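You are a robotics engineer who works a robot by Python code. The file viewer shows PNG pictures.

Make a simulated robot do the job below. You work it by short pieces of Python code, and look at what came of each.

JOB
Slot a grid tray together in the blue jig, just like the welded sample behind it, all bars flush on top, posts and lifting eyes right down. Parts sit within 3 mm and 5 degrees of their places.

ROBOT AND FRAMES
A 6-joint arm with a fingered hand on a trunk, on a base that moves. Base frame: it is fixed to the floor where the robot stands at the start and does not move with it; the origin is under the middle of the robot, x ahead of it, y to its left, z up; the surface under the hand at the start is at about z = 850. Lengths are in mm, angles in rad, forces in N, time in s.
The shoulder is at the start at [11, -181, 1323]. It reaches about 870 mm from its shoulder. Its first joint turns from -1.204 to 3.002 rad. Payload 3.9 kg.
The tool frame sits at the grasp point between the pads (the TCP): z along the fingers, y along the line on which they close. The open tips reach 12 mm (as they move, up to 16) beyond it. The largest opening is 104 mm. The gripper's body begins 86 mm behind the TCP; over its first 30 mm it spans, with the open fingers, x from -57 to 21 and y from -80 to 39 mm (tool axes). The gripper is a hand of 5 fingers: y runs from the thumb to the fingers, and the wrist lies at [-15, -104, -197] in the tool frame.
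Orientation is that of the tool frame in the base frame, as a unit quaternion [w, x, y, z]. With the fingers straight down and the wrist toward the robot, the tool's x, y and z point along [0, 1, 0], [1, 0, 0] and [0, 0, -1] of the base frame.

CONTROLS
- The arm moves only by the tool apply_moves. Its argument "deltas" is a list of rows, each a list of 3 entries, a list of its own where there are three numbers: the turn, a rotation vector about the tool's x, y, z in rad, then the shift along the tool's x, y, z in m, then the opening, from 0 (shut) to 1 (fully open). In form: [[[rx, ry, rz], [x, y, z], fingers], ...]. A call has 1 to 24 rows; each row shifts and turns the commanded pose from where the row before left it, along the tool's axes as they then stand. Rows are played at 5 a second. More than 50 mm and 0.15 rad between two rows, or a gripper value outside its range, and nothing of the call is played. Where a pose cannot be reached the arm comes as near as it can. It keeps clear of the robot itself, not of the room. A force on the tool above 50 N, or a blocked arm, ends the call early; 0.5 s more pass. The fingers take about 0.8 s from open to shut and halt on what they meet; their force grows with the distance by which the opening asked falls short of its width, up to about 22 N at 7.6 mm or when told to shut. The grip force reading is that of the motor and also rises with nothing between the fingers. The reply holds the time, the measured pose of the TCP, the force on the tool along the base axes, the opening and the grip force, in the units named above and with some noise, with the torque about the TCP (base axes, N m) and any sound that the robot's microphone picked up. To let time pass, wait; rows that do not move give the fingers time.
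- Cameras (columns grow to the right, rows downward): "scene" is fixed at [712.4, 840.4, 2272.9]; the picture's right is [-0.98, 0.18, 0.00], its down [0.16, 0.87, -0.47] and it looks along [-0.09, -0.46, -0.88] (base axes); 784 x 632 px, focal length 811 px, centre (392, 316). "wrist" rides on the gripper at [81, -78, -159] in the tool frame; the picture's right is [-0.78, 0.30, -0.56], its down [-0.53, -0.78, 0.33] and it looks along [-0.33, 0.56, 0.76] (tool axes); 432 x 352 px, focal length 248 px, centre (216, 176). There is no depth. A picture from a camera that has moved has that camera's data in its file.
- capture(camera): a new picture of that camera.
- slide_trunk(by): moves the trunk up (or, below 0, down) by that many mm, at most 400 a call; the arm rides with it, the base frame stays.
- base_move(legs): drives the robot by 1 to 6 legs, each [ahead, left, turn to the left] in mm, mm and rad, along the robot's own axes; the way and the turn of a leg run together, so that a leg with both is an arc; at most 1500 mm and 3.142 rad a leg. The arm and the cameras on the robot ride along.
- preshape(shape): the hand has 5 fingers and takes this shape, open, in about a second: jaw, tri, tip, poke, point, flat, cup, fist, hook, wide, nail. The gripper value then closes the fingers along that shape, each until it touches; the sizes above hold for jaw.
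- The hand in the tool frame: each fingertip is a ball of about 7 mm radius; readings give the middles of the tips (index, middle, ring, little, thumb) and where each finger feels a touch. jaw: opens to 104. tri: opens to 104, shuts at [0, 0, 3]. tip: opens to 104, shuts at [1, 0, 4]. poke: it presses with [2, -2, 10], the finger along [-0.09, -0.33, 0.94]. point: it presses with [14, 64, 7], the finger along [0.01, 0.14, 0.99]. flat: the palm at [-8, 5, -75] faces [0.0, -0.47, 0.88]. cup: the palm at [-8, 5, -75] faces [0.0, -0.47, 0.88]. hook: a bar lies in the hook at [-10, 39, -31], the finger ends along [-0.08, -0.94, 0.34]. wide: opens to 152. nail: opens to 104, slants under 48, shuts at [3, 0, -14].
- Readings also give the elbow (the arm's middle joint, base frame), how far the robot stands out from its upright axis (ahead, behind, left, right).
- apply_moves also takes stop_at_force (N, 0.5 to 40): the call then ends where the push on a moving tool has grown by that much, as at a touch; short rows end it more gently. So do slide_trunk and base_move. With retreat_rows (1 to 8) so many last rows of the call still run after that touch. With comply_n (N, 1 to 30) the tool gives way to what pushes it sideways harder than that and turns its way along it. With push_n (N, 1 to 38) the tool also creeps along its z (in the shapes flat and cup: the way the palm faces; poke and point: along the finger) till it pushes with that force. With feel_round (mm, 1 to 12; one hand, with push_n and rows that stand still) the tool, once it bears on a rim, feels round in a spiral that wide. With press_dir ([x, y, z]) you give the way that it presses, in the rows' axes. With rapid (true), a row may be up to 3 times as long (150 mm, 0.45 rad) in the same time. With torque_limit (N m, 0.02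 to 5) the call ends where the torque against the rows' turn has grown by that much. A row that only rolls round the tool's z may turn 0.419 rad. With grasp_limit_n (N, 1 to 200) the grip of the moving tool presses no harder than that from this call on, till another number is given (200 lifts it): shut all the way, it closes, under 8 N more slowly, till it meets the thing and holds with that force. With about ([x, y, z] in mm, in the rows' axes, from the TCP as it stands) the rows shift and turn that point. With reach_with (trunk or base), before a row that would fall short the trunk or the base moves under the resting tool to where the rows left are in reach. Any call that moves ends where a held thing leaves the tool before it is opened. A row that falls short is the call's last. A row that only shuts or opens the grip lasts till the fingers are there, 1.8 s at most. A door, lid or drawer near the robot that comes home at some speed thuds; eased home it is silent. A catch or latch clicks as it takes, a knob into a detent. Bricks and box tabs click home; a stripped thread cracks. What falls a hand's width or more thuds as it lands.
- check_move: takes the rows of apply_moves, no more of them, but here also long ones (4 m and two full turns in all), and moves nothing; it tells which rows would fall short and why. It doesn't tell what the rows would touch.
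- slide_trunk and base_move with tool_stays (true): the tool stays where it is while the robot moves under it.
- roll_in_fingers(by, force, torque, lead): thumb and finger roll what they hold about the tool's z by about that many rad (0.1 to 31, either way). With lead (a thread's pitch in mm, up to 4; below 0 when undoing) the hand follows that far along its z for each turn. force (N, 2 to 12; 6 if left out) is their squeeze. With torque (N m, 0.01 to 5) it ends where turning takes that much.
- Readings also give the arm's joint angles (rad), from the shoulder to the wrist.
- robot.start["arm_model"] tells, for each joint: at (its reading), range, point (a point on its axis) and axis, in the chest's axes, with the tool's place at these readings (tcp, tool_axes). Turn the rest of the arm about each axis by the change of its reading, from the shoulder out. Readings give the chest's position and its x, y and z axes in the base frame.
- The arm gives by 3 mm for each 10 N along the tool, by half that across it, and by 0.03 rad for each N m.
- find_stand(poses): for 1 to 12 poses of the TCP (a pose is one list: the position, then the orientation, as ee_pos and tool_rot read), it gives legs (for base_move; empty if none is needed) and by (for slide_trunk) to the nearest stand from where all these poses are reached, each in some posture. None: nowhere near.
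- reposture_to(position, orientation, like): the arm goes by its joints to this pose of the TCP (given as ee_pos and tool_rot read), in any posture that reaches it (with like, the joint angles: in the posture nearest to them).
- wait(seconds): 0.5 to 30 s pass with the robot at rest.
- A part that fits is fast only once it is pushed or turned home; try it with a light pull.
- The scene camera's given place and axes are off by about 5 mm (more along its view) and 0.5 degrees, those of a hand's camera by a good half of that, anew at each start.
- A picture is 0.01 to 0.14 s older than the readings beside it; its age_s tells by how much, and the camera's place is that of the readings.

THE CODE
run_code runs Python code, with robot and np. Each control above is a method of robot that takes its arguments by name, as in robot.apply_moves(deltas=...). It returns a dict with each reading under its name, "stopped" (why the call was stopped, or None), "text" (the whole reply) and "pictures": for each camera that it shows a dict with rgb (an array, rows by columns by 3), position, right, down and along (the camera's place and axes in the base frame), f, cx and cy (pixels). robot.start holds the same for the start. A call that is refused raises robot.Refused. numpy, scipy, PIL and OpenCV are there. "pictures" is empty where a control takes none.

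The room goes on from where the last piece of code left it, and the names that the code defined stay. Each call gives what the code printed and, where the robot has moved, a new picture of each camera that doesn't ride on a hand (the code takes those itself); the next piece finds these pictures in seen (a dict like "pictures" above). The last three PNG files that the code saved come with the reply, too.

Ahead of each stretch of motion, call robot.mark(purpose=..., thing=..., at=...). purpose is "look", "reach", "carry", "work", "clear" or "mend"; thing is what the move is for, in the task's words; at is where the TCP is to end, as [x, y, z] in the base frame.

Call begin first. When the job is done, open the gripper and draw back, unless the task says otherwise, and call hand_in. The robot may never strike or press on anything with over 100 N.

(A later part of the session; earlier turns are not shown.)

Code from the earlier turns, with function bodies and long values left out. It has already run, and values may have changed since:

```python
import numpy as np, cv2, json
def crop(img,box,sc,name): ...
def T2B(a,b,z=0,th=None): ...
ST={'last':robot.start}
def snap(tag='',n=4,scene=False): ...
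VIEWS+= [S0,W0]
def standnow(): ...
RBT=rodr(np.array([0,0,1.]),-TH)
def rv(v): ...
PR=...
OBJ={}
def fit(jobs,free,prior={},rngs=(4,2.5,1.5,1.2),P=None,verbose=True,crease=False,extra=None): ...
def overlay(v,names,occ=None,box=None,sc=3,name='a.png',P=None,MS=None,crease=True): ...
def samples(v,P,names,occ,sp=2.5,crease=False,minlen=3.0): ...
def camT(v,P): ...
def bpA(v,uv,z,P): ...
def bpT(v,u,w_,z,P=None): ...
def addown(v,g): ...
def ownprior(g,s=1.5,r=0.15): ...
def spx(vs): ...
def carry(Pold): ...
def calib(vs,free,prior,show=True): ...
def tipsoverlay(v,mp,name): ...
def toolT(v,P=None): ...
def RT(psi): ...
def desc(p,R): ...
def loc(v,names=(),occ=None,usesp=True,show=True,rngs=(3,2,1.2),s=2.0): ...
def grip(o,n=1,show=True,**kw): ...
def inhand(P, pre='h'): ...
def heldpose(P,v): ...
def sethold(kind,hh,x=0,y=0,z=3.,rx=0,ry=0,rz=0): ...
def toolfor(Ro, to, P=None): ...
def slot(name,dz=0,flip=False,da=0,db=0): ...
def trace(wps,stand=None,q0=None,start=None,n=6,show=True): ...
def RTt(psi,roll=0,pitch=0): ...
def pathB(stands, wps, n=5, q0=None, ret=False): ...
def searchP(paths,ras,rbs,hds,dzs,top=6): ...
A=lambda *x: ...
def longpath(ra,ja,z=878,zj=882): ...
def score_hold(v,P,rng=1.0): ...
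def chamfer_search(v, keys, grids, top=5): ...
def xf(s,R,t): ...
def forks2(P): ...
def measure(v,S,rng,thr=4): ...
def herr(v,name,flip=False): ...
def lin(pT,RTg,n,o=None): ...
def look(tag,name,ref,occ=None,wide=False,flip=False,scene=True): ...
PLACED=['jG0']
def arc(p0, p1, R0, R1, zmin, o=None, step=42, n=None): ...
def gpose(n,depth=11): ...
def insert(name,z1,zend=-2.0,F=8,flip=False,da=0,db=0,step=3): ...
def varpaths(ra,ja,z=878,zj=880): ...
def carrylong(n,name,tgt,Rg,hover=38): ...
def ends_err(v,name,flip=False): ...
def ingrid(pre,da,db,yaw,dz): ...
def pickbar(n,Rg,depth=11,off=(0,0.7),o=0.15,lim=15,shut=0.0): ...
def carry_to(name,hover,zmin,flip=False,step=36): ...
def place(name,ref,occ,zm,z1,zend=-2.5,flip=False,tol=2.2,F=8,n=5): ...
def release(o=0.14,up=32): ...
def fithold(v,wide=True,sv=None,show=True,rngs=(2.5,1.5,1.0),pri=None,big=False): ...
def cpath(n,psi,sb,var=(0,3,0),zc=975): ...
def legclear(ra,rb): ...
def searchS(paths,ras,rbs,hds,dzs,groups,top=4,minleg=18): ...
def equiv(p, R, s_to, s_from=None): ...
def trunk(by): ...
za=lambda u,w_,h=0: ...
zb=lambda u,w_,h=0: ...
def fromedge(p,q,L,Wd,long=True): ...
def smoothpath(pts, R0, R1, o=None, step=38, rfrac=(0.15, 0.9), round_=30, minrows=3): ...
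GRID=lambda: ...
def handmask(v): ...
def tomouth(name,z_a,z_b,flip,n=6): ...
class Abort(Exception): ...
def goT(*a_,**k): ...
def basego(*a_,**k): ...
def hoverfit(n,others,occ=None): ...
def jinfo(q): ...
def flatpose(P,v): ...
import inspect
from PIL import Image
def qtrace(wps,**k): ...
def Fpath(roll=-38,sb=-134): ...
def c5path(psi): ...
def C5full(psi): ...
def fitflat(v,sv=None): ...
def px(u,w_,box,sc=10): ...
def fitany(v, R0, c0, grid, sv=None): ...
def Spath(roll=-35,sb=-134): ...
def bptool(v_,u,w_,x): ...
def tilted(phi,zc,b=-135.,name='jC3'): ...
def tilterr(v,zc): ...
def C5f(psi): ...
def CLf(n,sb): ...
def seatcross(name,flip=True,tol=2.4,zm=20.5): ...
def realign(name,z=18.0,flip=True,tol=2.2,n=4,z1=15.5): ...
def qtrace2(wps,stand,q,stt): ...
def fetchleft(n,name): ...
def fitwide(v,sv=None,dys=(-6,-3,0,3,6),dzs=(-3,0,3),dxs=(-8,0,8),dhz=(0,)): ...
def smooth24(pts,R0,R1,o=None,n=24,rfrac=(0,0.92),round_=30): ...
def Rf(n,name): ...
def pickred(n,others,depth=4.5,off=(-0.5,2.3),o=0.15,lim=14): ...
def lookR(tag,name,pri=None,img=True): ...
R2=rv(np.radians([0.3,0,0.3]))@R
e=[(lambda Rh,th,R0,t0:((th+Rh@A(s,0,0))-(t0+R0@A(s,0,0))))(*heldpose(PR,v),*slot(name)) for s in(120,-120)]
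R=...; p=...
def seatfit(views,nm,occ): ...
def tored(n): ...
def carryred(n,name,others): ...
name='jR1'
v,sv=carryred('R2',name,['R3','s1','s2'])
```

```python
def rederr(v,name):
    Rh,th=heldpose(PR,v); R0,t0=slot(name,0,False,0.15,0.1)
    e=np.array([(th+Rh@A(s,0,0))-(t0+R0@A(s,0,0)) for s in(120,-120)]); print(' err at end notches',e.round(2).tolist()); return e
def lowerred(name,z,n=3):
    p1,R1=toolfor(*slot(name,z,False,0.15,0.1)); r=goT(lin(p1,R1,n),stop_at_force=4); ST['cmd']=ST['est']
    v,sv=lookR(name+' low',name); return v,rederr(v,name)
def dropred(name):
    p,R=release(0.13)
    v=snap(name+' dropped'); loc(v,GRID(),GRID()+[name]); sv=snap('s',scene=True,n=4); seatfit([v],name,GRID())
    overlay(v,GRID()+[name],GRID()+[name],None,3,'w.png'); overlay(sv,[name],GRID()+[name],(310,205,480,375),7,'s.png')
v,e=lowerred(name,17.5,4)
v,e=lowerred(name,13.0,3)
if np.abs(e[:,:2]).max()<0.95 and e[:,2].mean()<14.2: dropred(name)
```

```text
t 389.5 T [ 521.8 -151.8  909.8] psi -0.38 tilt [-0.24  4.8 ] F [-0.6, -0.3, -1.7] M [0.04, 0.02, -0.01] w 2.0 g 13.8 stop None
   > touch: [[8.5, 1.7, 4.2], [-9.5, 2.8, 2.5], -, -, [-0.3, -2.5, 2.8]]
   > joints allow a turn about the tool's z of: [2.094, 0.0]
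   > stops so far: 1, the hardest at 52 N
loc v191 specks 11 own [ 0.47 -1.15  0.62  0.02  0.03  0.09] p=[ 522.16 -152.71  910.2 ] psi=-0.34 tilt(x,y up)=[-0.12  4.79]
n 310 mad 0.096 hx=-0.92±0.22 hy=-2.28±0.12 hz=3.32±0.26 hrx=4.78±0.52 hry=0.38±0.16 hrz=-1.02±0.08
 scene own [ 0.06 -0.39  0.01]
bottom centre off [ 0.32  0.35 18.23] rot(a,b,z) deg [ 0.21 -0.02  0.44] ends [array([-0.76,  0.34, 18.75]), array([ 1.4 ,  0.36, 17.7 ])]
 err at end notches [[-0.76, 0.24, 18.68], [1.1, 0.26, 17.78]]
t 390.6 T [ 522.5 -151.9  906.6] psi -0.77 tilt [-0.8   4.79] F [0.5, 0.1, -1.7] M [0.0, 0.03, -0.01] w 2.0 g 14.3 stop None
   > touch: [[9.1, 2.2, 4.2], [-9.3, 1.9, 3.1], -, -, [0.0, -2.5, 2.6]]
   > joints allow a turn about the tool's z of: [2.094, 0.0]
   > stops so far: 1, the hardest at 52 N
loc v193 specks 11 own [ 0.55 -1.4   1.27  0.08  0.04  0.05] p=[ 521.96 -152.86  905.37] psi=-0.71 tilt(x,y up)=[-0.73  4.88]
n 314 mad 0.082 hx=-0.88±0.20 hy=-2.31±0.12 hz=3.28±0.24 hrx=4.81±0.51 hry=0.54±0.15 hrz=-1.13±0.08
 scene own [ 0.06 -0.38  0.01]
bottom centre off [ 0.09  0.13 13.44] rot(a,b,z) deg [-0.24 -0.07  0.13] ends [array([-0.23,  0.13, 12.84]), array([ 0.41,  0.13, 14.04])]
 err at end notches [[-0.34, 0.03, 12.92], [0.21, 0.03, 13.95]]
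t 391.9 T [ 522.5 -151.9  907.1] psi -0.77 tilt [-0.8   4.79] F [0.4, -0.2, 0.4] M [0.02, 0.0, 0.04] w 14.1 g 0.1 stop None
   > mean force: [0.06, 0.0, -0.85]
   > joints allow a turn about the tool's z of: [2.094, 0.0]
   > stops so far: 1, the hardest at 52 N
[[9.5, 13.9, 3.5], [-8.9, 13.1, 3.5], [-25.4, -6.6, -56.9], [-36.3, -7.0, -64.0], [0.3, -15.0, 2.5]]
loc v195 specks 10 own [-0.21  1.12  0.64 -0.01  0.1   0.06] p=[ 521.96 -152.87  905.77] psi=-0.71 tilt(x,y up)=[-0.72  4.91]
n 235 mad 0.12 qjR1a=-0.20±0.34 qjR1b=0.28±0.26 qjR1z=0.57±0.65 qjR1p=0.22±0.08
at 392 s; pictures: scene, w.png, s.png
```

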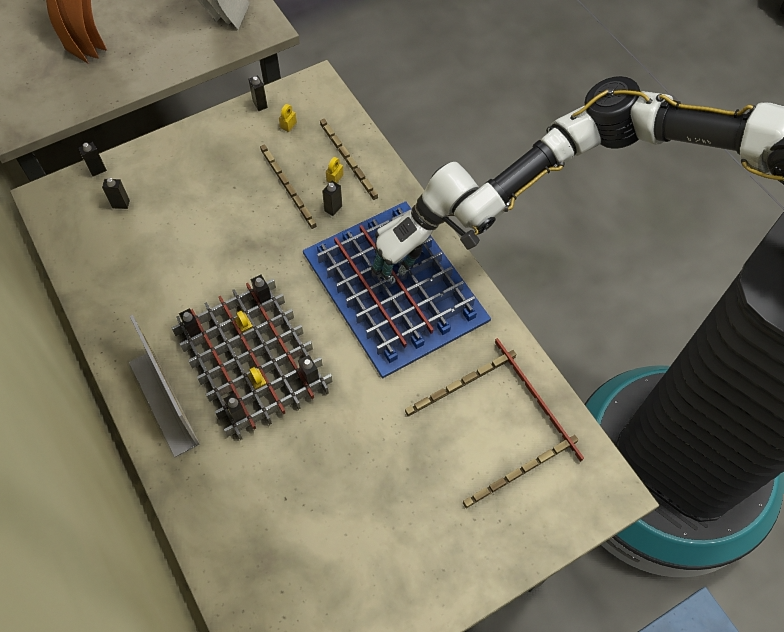

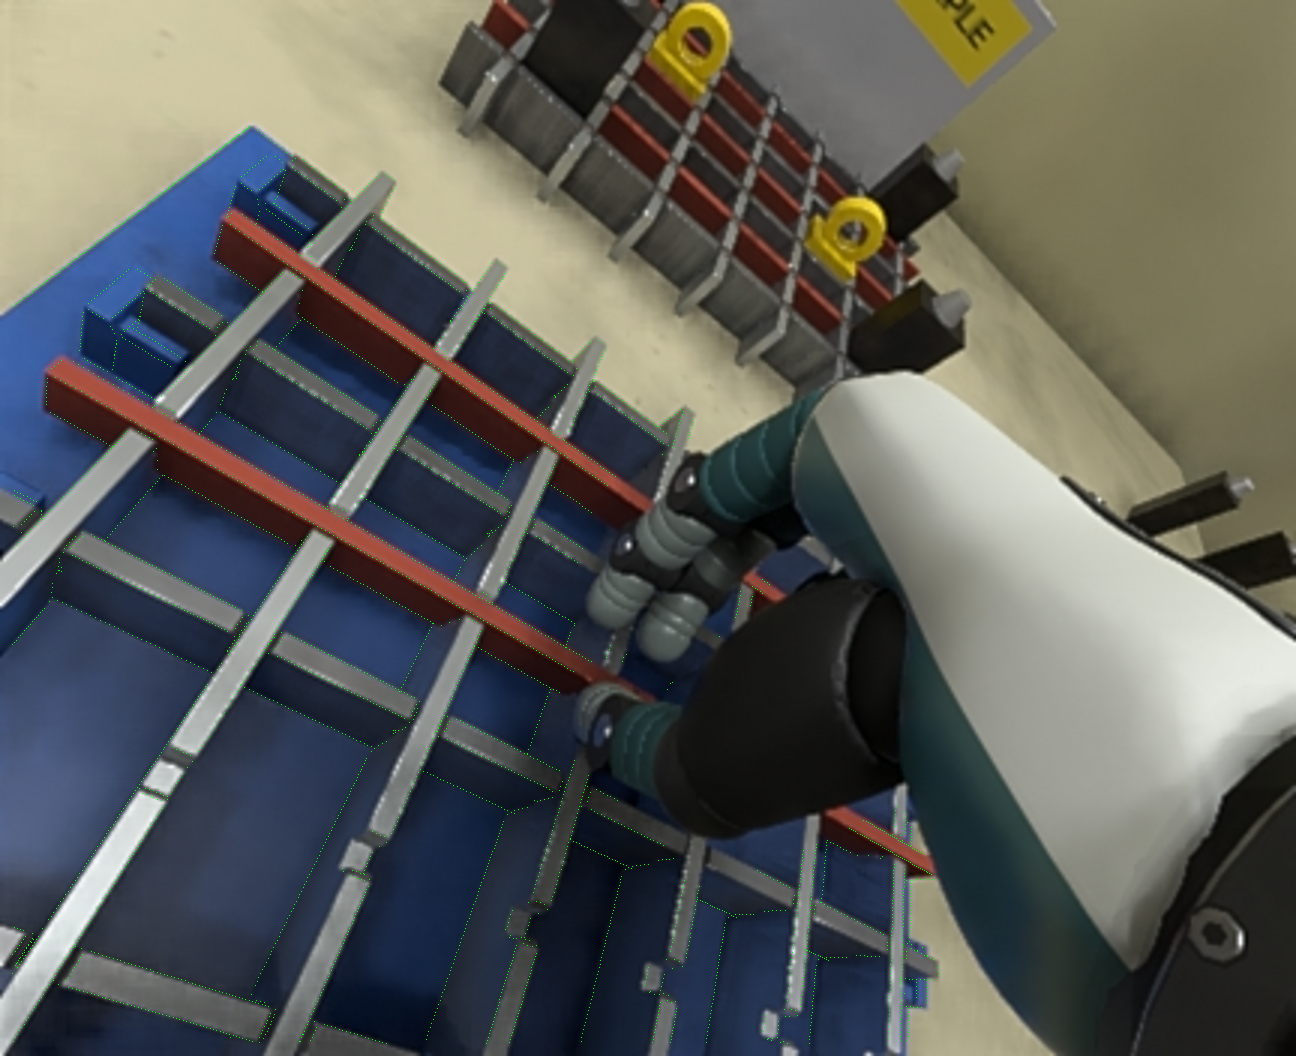

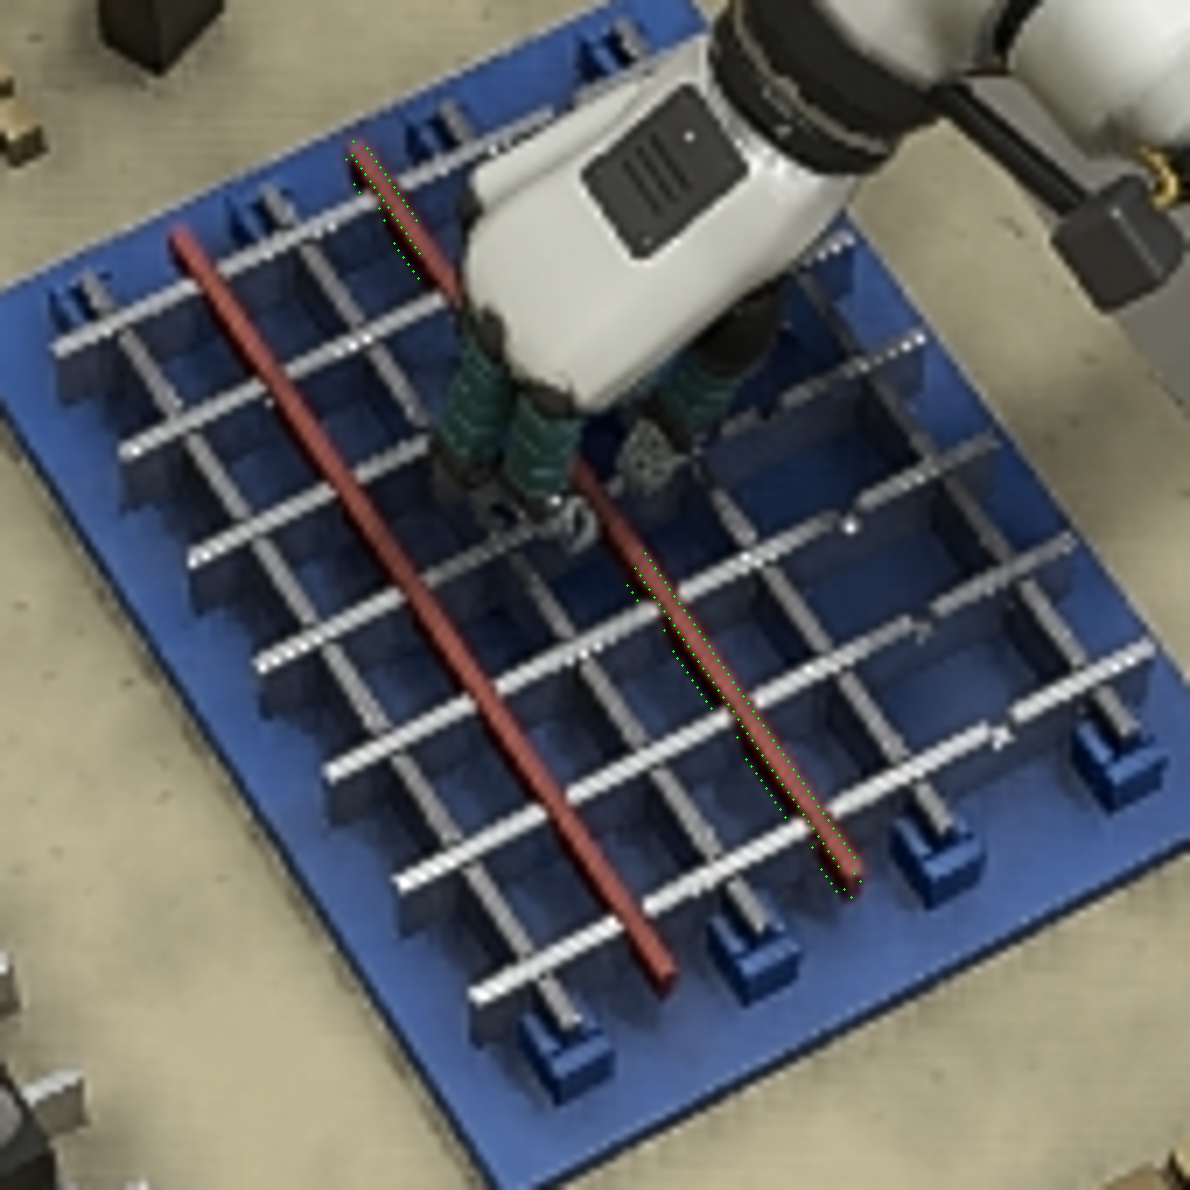

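```python
PLACED.append('jR1'); n='R3'; name='jR0'; s0=standnow(); SN=(-160,380,0.4)
p,R=ST['cmd']; ST['est']=(p,R); t_,y_=gpose(n,4.5); Rg=RT(y_-90)
pe,Re=equiv(t_+A(0,0,47),Rg,SN+(s0[3],)); print(desc(pe,Re))
wps=smooth24([p,A(p[0],p[1]+5,930),pe+A(0,-40,10),pe],R,Re,o=0.15,n=15)
w,Q=qtrace(wps)
if w<0.05: raise Abort('margin')
robot.mark(purpose='reach',thing='red bar',at=T2B(*t_).tolist())
r=goT(wps); r=basego(*SN)
v=snap('R3 hover'); loc(v,['R3','s1','s2'],['R3','s1','s2'],s=6,rngs=(5,3,2,1.2))
fit([(v,[n],[n])],[n+'a',n+'b',n+'y'],{n+'a':1,n+'b':1,n+'y':1},rngs=(1.5,1),crease=True)
overlay(v,['R3'],['R3'],None,3,'w.png'); print(pathB([standnow()],Rf('R3','jR0'),q0=ST['last']['joint angles']).round(2))
```

```text
p=[491.9  143.42 918.42] psi=-3.02 tilt(x,y up)=[0. 0.]
margin 0.45 q1max 1.24 maxstep 0.15 rows 15 end q [ 0.07  0.45  0.    1.85  0.16 -1.32  0.51]
t 395.9 T [491.7 145.2 917.7] psi -3.12 tilt [-0.16 -0.02] F [-0.6, 0.1, 0.6] M [0.0, 0.0, -0.05] w 16.2 g 0.0 stop None
   > joints allow a turn about the tool's z of: [1.745, -2.094]
   > stops so far: 1, the hardest at 52 N
t 397.6 T [411.4 198.8 919. ] psi 0.09 tilt [-0.09  0.07] F [-0.2, 0.4, -0.7] M [-0.06, -0.02, 0.01] w 16.2 g 0.1 stop None
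   > stops so far: 1, the hardest at 52 N
stand [-163.19  380.48    0.4     2.7 ] p=[411.03 196.97 918.42] psi=0.31 tilt(x,y up)=[-0.  0.]
loc v197 specks 53 own [-0.08 -0.72  0.37  0.01 -0.09 -0.02] p=[412.21 197.85 918.66] psi=0.13 tilt(x,y up)=[-0.13  0.19]
n 199 mad 0.061 R3a=414.03±0.08 R3b=195.88±0.32 R3y=90.19±0.05
[[0.4  0.37 0.42 0.41 0.37 0.46]]
at 398 s; pictures: scene, w.png
```

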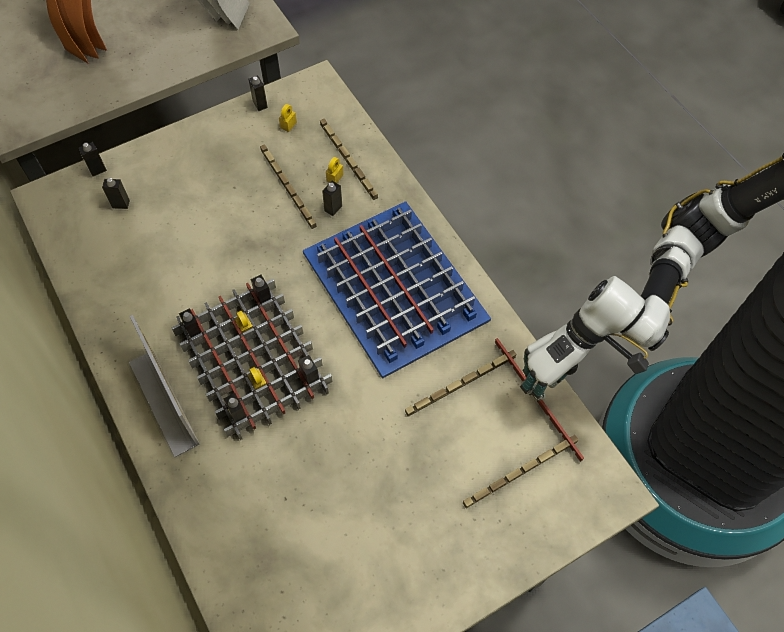

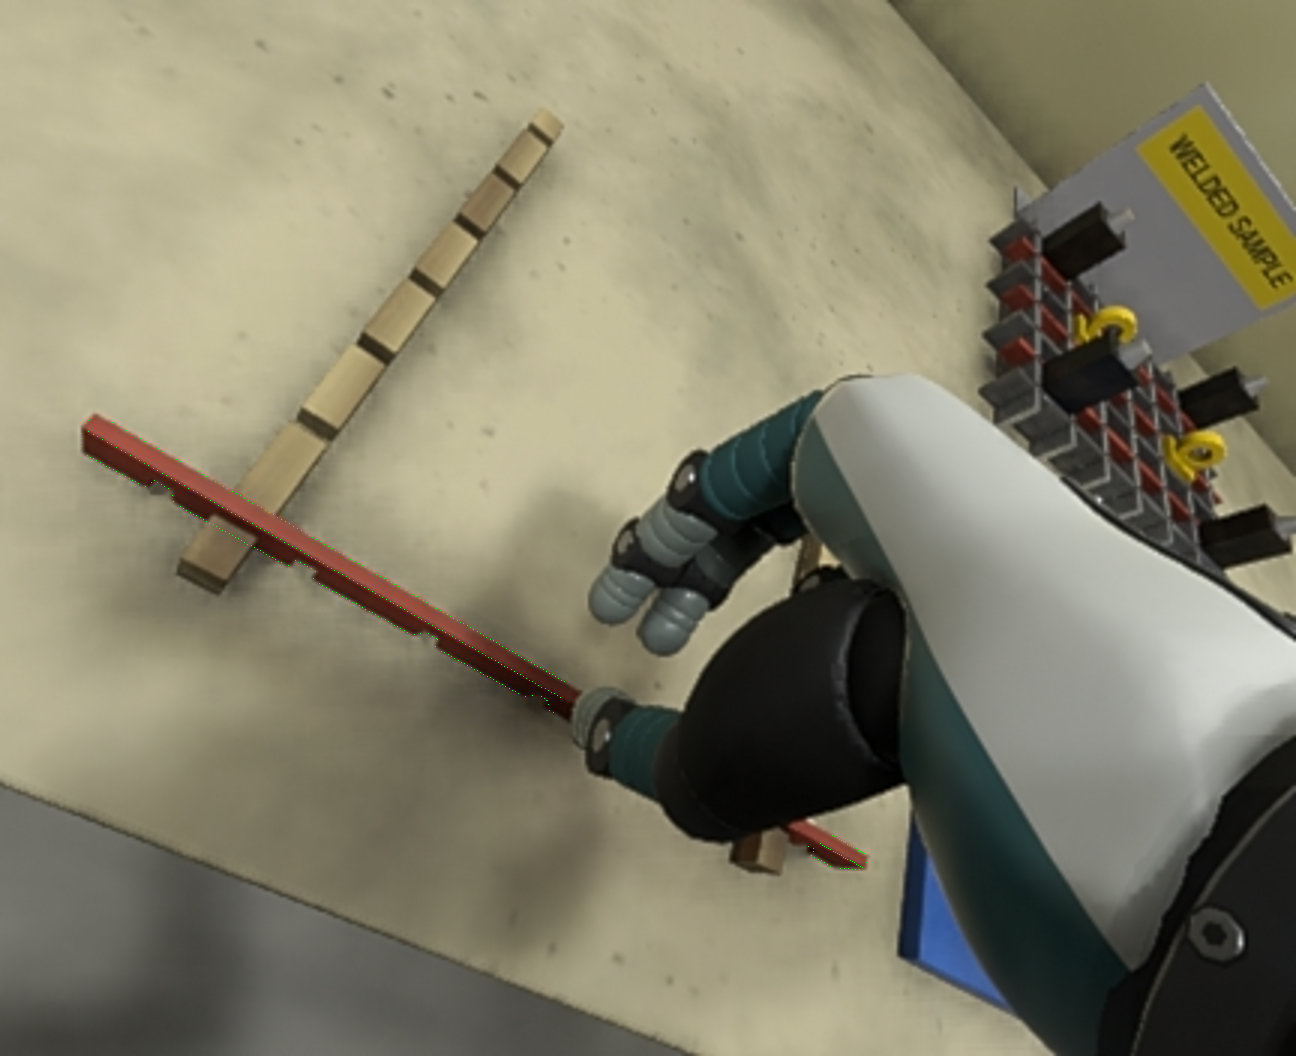

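```python
v,sv=carryred('R3',name,['s1','s2'])
e=rederr(v,name)
if np.abs(e[:,:2]).max()<6 and e[:,2].min()>18:
    v,e=lowerred(name,17.5,4)
    if np.abs(e[:,:2]).max()<2.5:
        v,e=lowerred(name,13.0,3)
        if np.abs(e[:,:2]).max()<0.95 and e[:,2].mean()<14.2: dropred(name)
```

```text
t 400.0 T [417.6 196.3 871.3] psi 0.09 tilt [-0.07 -0.09] F [0.5, 0.3, 0.8] M [-0.04, 0.01, 0.01] w 16.2 g 0.0 stop None
   > joints allow a turn about the tool's z of: [2.618, -2.443]
   > stops so far: 1, the hardest at 52 N
loc v198 specks 28 own [ 0.81 -0.55  0.7  -0.02 -0.1   0.08] p=[418.03 195.07 870.35] psi=0.13 tilt(x,y up)=[-0.09  0.06]
to go [-1.7   0.32  1.08]
t 401.7 T [414.7 196.2 871.7] psi 0.09 tilt [-0.07 -0.09] F [0.7, -0.3, 1.0] M [-0.02, 0.0, 0.04] w 1.0 g 14.2 stop None
   > mean force: [-0.08, 0.23, -0.19]
   > touch: [[8.1, 1.6, 3.9], [-9.0, 2.3, 3.8], -, -, [0.1, -3.0, 2.7]]
   > joints allow a turn about the tool's z of: [2.793, -2.443]
   > stops so far: 1, the hardest at 52 N
[[7.7, 5.8, 4.5], [-9.0, 5.7, 3.5], [-24.9, -7.3, -61.3], [-35.1, -6.5, -67.0], [0.0, -8.0, 1.8]]
t 403.5 T [416.5 196.8 916.9] psi 0.09 tilt [0. 0.] F [0.2, 0.8, -1.5] M [0.0, 0.03, 0.0] w 1.0 g 13.9 stop None
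   > touch: [[8.5, 1.7, 3.3], [-8.8, 2.1, 3.4], -, -, [-0.7, -2.6, 3.5]]
   > joints allow a turn about the tool's z of: [1.745, -2.094]
   > stops so far: 1, the hardest at 52 N
loc v199 specks 53 own [ 0.23 -0.63  0.17 -0.14  0.04  0.02] p=[416.91 195.92 916.74] psi=0.05 tilt(x,y up)=[-0.19  0.05]
held 227.9 {'hx': 0.5, 'hy': -2.51, 'hz': 2.66, 'hrx': 5.21, 'hry': -0.56, 'hrz': 0.65}
p=[ 462.11 -154.69  916.35] psi=0.87 tilt(x,y up)=[0.53 5.2 ]
margin 0.47 q1max 1.27 maxstep 0.21 rows 17 end q [-0.01  1.13  0.    1.01  1.36 -0.61 -0.23]
t 407.9 T [ 461.7 -152.9  914.9] psi 0.99 tilt [0.52 4.79] F [-0.6, 0.2, -1.9] M [0.0, -0.01, 0.0] w 1.4 g 14.5 stop None
   > touch: [[7.8, 0.4, 3.6], [-9.7, 2.4, 4.6], -, -, [-0.6, -3.8, 2.3]]
   > joints allow a turn about the tool's z of: [0.0, 0.0]
   > stops so far: 1, the hardest at 52 N
loc v200 specks 17 own [ 0.18 -1.43  0.97  0.08  0.02  0.09] p=[ 461.69 -154.77  914.69] psi=1.00 tilt(x,y up)=[0.58 4.8 ]
n 323 mad 0.093 hx=-0.10±0.23 hy=-2.86±0.11 hz=2.44±0.23 hrx=5.87±0.51 hry=2.08±0.14 hrz=-0.65±0.08
 scene own [ 0.08 -0.43  0.  ]
bottom centre off [-1.   -0.23 23.55] rot(a,b,z) deg [2.62 1.09 1.54] ends [array([-4.69, -0.44, 29.97]), array([ 2.690e+00, -1.000e-02,  1.712e+01])]
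 err at end notches [[-4.32, -0.51, 29.06], [2.02, -0.14, 18.03]]
t 409.0 T [ 461.6 -153.7  909. ] psi -0.19 tilt [-2.02  6.06] F [-0.3, -0.3, -1.4] M [-0.04, -0.01, 0.04] w 1.4 g 13.7 stop None
   > touch: [[8.1, 1.0, 2.9], [-10.4, 1.1, 4.7], -, -, [-1.3, -4.5, 2.4]]
   > joints allow a turn about the tool's z of: [0.0, 0.0]
   > stops so far: 1, the hardest at 52 N
loc v202 specks 12 own [ 1.36 -0.96  0.29  0.12  0.03  0.04] p=[ 462.82 -154.13  909.83] psi=-0.14 tilt(x,y up)=[-1.86  6.08]
n 325 mad 0.081 hx=-0.22±0.21 hy=-2.84±0.11 hz=2.55±0.23 hrx=5.87±0.51 hry=2.29±0.14 hrz=-0.63±0.07
 scene own [ 0.07 -0.43  0.  ]
bottom centre off [ 0.45 -0.16 18.52] rot(a,b,z) deg [ 0.39 -0.21  0.17] ends [array([ 0.03, -0.16, 19.46]), array([ 0.88, -0.15, 17.59])]
 err at end notches [[-0.06, -0.26, 19.33], [0.67, -0.25, 17.72]]
t 410.0 T [ 462.7 -153.5  904.6] psi -0.17 tilt [-2.38  5.75] F [-0.3, 0.1, -1.7] M [0.01, 0.0, 0.01] w 1.4 g 13.9 stop None
   > touch: [[8.4, 1.0, 3.7], [-9.4, 1.7, 3.5], -, -, [-0.8, -4.1, 3.0]]
   > joints allow a turn about the tool's z of: [0.0, 0.0]
   > stops so far: 1, the hardest at 52 N
loc v204 specks 10 own [-0.14 -0.9   1.06  0.15  0.04  0.  ] p=[ 461.93 -154.02  904.69] psi=-0.15 tilt(x,y up)=[-2.17  5.85]
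n 326 mad 0.085 hx=-0.13±0.22 hy=-2.84±0.12 hz=2.54±0.24 hrx=5.85±0.51 hry=2.17±0.15 hrz=-0.48±0.08
 scene own [ 0.07 -0.42  0.  ]
bottom centre off [-0.48 -0.05 13.4 ] rot(a,b,z) deg [-0.03 -0.   -0.03] ends [array([-0.4 , -0.05, 13.33]), array([-0.56, -0.05, 13.47])]
 err at end notches [[-0.56, -0.15, 13.34], [-0.7, -0.15, 13.46]]
t 411.4 T [ 461.9 -152.9  905.3] psi -0.17 tilt [-2.38  5.75] F [1.2, 0.5, 1.8] M [-0.06, 0.01, -0.04] w 14.4 g 0.0 stop None
   > mean force: [0.13, 0.36, 0.35]
   > touch: [-, -, -, -, [1.2, -19.2, 12.8]]
   > joints allow a turn about the tool's z of: [0.0, 0.0]
   > stops so far: 1, the hardest at 52 N
[[8.6, 13.6, 4.0], [-9.3, 13.5, 4.8], [-25.5, -5.7, -58.4], [-37.4, -8.6, -63.3], [-0.6, -16.3, 3.1]]
loc v206 specks 12 own [-0.23 -1.26 -0.54  0.11 -0.02  0.12] p=[ 462.3  -154.06  905.69] psi=-0.15 tilt(x,y up)=[-2.26  5.83]
n 246 mad 0.104 qjR0a=-0.13±0.33 qjR0b=0.25±0.24 qjR0z=0.60±0.59 qjR0p=0.19±0.07
at 411 s; pictures: scene, w.png, s.png
```

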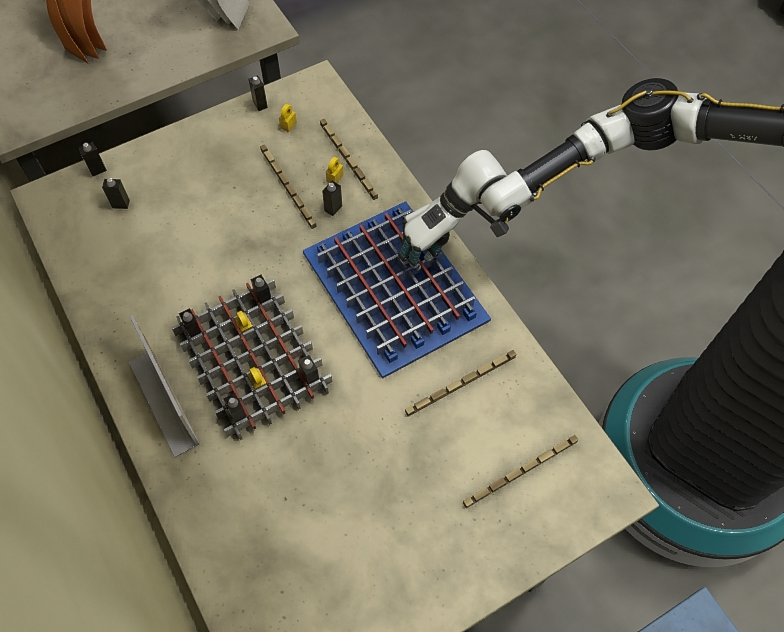

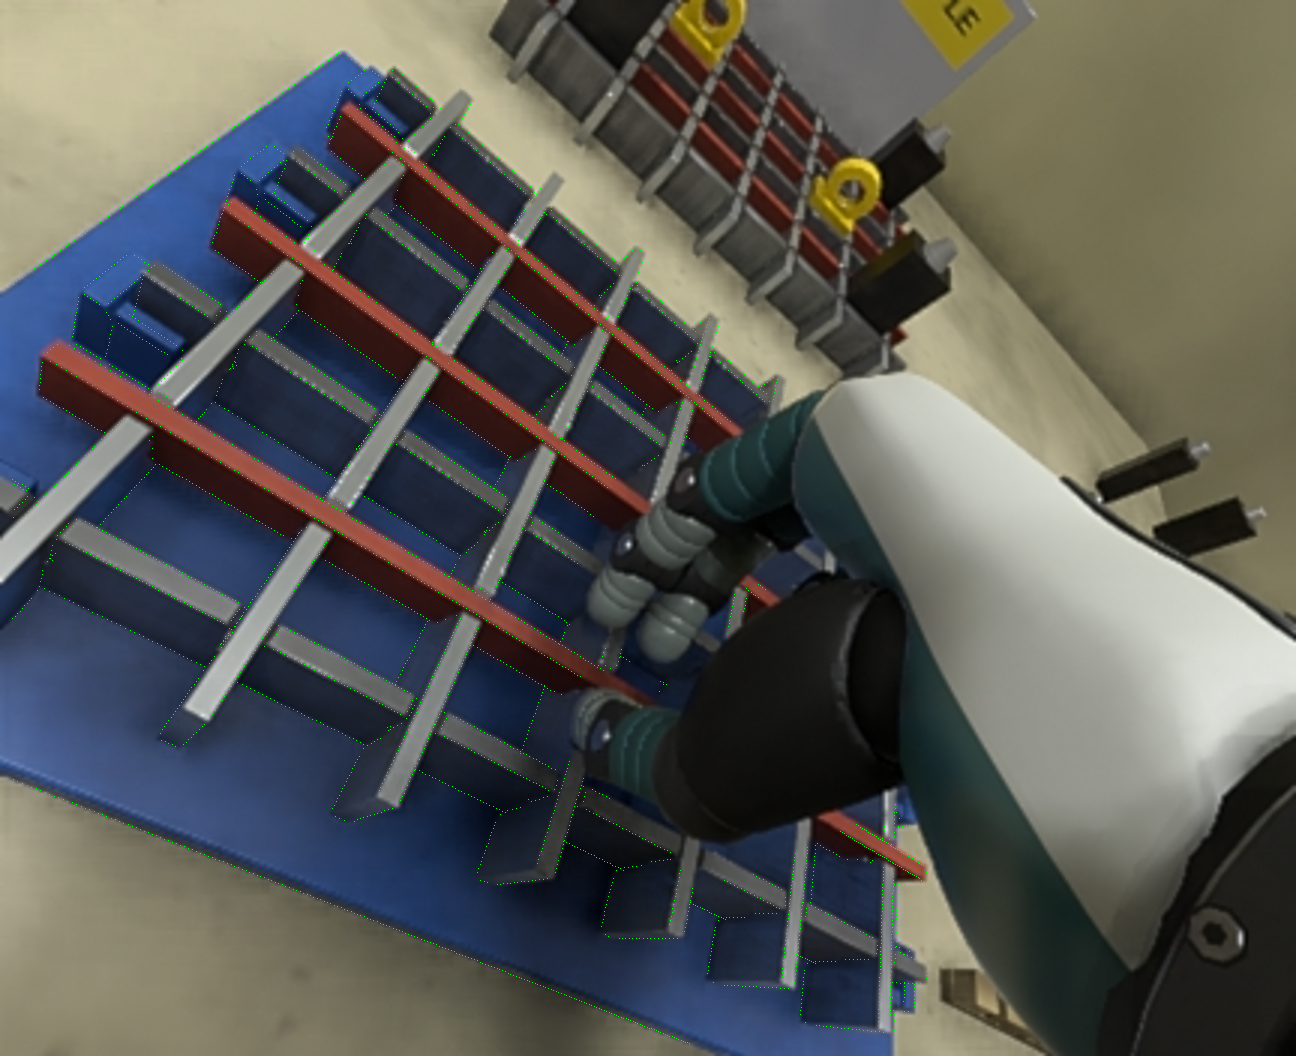

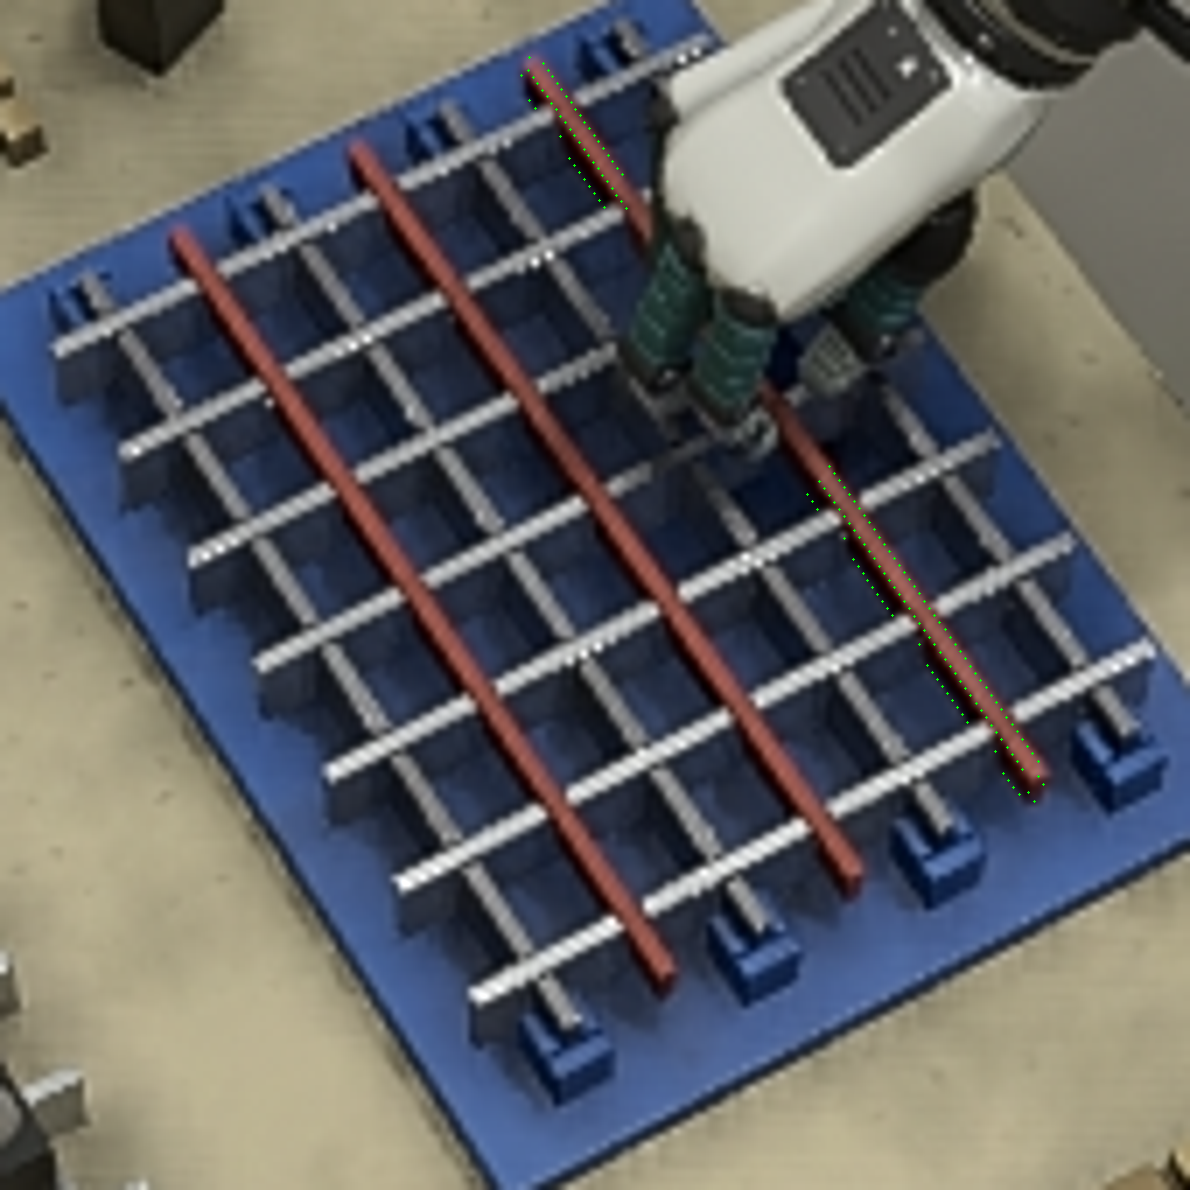

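```python
PLACED.append('jR0')
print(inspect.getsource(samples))
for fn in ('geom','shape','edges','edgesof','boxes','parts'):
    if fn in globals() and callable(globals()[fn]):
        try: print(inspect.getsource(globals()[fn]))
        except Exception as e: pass
print([k for k in PR if len(k)<=4 and not k.startswith('v')][90:])
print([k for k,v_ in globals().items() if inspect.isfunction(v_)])
```

```text
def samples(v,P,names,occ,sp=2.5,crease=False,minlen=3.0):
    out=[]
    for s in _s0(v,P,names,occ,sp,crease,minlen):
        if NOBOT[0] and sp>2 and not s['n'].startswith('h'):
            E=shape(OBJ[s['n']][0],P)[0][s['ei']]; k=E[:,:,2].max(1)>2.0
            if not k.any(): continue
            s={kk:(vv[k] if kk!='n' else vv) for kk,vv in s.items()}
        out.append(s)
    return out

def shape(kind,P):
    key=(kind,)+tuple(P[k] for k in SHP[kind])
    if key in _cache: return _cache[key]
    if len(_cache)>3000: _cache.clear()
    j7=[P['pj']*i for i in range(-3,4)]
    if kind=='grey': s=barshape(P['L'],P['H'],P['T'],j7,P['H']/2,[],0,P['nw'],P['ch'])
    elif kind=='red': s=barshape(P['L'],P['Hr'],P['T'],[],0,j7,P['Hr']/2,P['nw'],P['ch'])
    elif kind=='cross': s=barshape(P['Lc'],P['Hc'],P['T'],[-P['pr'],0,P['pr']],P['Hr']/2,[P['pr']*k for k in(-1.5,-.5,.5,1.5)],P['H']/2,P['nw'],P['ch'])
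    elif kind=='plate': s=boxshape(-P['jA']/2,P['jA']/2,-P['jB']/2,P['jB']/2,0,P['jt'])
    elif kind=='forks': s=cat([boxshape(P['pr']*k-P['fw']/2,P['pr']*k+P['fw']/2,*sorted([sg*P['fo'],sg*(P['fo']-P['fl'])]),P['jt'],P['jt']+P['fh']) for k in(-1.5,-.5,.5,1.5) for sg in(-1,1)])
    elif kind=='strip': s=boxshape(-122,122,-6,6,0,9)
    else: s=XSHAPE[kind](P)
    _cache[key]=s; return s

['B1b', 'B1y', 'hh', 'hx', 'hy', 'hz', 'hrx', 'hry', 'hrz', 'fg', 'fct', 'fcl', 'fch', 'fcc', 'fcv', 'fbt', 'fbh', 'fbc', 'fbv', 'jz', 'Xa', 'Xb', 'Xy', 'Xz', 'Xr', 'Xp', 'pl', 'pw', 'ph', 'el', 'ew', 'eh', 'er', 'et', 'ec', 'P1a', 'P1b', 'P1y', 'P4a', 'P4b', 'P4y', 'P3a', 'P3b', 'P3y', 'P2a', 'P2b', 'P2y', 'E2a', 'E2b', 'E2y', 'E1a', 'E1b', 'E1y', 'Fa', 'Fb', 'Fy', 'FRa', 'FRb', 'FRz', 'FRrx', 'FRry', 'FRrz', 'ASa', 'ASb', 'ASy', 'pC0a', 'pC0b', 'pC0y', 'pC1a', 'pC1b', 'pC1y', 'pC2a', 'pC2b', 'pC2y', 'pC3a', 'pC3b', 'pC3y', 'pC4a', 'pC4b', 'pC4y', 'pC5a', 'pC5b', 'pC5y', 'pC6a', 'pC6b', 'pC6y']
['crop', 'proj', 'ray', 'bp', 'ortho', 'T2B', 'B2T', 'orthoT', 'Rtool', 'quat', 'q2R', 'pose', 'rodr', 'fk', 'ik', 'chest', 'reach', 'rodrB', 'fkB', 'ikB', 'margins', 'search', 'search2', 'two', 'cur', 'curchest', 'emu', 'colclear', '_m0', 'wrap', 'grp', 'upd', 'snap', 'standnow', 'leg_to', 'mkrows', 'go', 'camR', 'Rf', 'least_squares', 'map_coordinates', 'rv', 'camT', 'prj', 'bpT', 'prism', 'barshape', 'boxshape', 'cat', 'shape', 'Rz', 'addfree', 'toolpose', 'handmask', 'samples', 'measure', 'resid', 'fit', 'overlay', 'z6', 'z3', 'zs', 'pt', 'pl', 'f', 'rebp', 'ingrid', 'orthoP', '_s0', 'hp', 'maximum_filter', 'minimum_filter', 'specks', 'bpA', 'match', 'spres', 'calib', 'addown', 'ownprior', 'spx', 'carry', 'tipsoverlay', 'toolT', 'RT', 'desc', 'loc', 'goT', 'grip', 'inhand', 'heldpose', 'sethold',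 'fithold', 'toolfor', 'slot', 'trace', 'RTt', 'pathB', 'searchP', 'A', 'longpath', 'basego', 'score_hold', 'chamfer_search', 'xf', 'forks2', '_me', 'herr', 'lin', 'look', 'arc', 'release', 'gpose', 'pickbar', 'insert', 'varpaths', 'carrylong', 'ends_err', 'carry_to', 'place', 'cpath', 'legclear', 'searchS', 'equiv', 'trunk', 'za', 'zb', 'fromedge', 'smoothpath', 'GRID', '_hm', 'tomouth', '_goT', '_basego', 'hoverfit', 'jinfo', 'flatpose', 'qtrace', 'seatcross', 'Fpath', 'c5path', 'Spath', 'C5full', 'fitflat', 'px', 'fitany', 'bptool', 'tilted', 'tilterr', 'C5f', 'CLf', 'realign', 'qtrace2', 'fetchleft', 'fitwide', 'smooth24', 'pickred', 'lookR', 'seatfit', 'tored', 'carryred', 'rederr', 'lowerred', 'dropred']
at 411 s; pictures: none, as the robot has not moved
```

```python
import inspect, time
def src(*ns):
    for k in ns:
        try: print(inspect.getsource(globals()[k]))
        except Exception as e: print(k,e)
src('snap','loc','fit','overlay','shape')
```

```text
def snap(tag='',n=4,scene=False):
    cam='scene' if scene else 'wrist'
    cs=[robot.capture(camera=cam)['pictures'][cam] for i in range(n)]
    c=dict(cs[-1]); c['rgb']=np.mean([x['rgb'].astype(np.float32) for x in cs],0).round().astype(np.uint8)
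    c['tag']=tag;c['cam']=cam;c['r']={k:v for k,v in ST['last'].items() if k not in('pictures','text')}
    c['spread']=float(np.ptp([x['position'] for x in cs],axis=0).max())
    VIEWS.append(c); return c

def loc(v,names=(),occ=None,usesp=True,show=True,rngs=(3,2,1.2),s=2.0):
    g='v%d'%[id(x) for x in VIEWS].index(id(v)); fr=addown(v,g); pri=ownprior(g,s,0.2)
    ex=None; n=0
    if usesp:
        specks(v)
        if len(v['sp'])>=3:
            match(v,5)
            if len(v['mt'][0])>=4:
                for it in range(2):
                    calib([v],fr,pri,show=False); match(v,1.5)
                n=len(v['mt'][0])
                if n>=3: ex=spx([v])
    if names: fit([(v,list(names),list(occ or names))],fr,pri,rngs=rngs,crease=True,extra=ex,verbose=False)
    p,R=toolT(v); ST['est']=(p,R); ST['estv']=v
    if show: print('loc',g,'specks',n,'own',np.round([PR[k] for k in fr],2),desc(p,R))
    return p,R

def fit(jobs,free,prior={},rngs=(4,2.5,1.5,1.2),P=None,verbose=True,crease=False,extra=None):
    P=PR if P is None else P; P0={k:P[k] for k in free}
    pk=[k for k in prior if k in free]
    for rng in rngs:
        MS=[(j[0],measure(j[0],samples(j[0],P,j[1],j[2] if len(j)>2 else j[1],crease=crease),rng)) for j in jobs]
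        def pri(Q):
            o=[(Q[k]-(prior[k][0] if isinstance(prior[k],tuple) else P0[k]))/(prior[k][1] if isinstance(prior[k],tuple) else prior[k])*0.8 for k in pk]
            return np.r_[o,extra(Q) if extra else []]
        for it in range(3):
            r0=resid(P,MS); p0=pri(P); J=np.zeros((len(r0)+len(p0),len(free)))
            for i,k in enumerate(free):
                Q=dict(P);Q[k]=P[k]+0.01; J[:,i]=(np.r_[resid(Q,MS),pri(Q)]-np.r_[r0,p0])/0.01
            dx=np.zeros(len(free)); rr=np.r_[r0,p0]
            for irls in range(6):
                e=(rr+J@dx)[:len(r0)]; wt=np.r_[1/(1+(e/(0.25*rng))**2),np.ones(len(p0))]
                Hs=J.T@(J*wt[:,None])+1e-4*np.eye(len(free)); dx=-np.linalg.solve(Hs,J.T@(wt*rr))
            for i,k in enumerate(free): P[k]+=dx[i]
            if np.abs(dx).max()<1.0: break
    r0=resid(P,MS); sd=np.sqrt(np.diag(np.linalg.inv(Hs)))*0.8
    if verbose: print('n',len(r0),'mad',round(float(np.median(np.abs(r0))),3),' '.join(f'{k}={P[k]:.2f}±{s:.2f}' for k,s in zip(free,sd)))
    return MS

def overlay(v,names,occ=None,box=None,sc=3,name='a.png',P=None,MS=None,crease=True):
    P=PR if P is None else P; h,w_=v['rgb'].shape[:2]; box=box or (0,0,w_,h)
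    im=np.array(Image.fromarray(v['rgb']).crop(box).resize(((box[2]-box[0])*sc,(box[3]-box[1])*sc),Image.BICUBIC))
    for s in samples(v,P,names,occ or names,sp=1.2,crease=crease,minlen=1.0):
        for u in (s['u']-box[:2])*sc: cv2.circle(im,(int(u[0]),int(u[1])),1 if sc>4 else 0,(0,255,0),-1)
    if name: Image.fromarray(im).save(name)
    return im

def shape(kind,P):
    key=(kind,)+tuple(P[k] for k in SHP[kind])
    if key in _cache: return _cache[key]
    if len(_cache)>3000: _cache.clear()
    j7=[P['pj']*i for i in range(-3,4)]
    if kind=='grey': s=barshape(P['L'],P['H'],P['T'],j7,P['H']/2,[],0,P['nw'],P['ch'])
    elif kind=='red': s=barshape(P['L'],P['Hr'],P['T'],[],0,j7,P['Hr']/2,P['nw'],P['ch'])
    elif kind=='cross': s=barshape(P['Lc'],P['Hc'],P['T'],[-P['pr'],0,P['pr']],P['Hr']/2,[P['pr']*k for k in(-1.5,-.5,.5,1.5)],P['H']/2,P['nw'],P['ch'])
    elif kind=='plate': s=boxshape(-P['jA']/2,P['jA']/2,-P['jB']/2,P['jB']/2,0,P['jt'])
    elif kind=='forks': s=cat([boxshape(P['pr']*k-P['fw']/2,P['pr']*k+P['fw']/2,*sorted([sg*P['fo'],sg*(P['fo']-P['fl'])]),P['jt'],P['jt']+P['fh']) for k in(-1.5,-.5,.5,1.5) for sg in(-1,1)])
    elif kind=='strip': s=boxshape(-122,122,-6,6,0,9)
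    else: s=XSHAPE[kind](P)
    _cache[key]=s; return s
at 411 s; pictures: none, as the robot has not moved
```

```python
sv=snap('s all',n=8,scene=True)
Image.fromarray(sv['rgb']).save('a.png')
crop(sv['rgb'],(300,190,560,460),4,'b.png')
for i in list(range(165,207)): print(i,VIEWS[i]['tag'],VIEWS[i]['cam'],(RBT@np.asarray(VIEWS[i]['position'])).round())
```

```text
165 s scene [ 954.  551. 2273.]
166 jC0 in wrist [ 425. -113. 1037.]
167 s scene [ 954.  551. 2273.]
168 after drive wrist [ 324.  -56. 1119.]
169 R1 hover wrist [ 509.  273. 1066.]
170 R1 grasp wrist [ 512.  277. 1032.]
171 R1 lifted wrist [ 513.  275. 1076.]
172 R1 over wrist [ 490.  -68. 1070.]
173 s scene [ 954.  551. 2273.]
174 R1 over2 wrist [ 490.  -68. 1070.]
175 s scene [ 954.  551. 2273.]
176 R1 low wrist [ 492.  -70. 1056.]
177 s scene [ 954.  551. 2273.]
178 R1 low2 wrist [ 494.  -71. 1058.]
179 s scene [ 954.  551. 2273.]
180 R1 low3 wrist [ 493.  -70. 1058.]
181 s scene [ 954.  551. 2273.]
182 R1 low4 wrist [ 494.  -72. 1057.]
183 s scene [ 954.  551. 2273.]
184 R1 dropped wrist [ 495.  -70. 1059.]
185 s scene [ 954.  551. 2273.]
186 R2 hover wrist [ 439.  279. 1064.]
187 R2 grasp wrist [ 442.  276. 1031.]
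188 R2 lifted wrist [ 442.  277. 1077.]
189 R2 over wrist [ 430.  -75. 1069.]
190 s scene [ 954.  551. 2273.]
191 jR1 low wrist [ 430.  -70. 1062.]
192 s scene [ 954.  551. 2273.]
193 jR1 low wrist [ 430.  -67. 1056.]
194 s scene [ 954.  551. 2273.]
195 jR1 dropped wrist [ 431.  -70. 1056.]
196 s scene [ 954.  551. 2273.]
197 R3 hover wrist [ 333.  280. 1078.]
198 R3 grasp wrist [ 338.  277. 1029.]
199 R3 lifted wrist [ 337.  278. 1076.]
200 R3 over wrist [ 368.  -76. 1067.]
201 s scene [ 954.  551. 2273.]
202 jR0 low wrist [ 366.  -67. 1057.]
203 s scene [ 954.  551. 2273.]
204 jR0 low wrist [ 368.  -66. 1051.]
205 s scene [ 954.  551. 2273.]
206 jR0 dropped wrist [ 368.  -65. 1054.]
at 411 s; pictures: a.png, b.png
```

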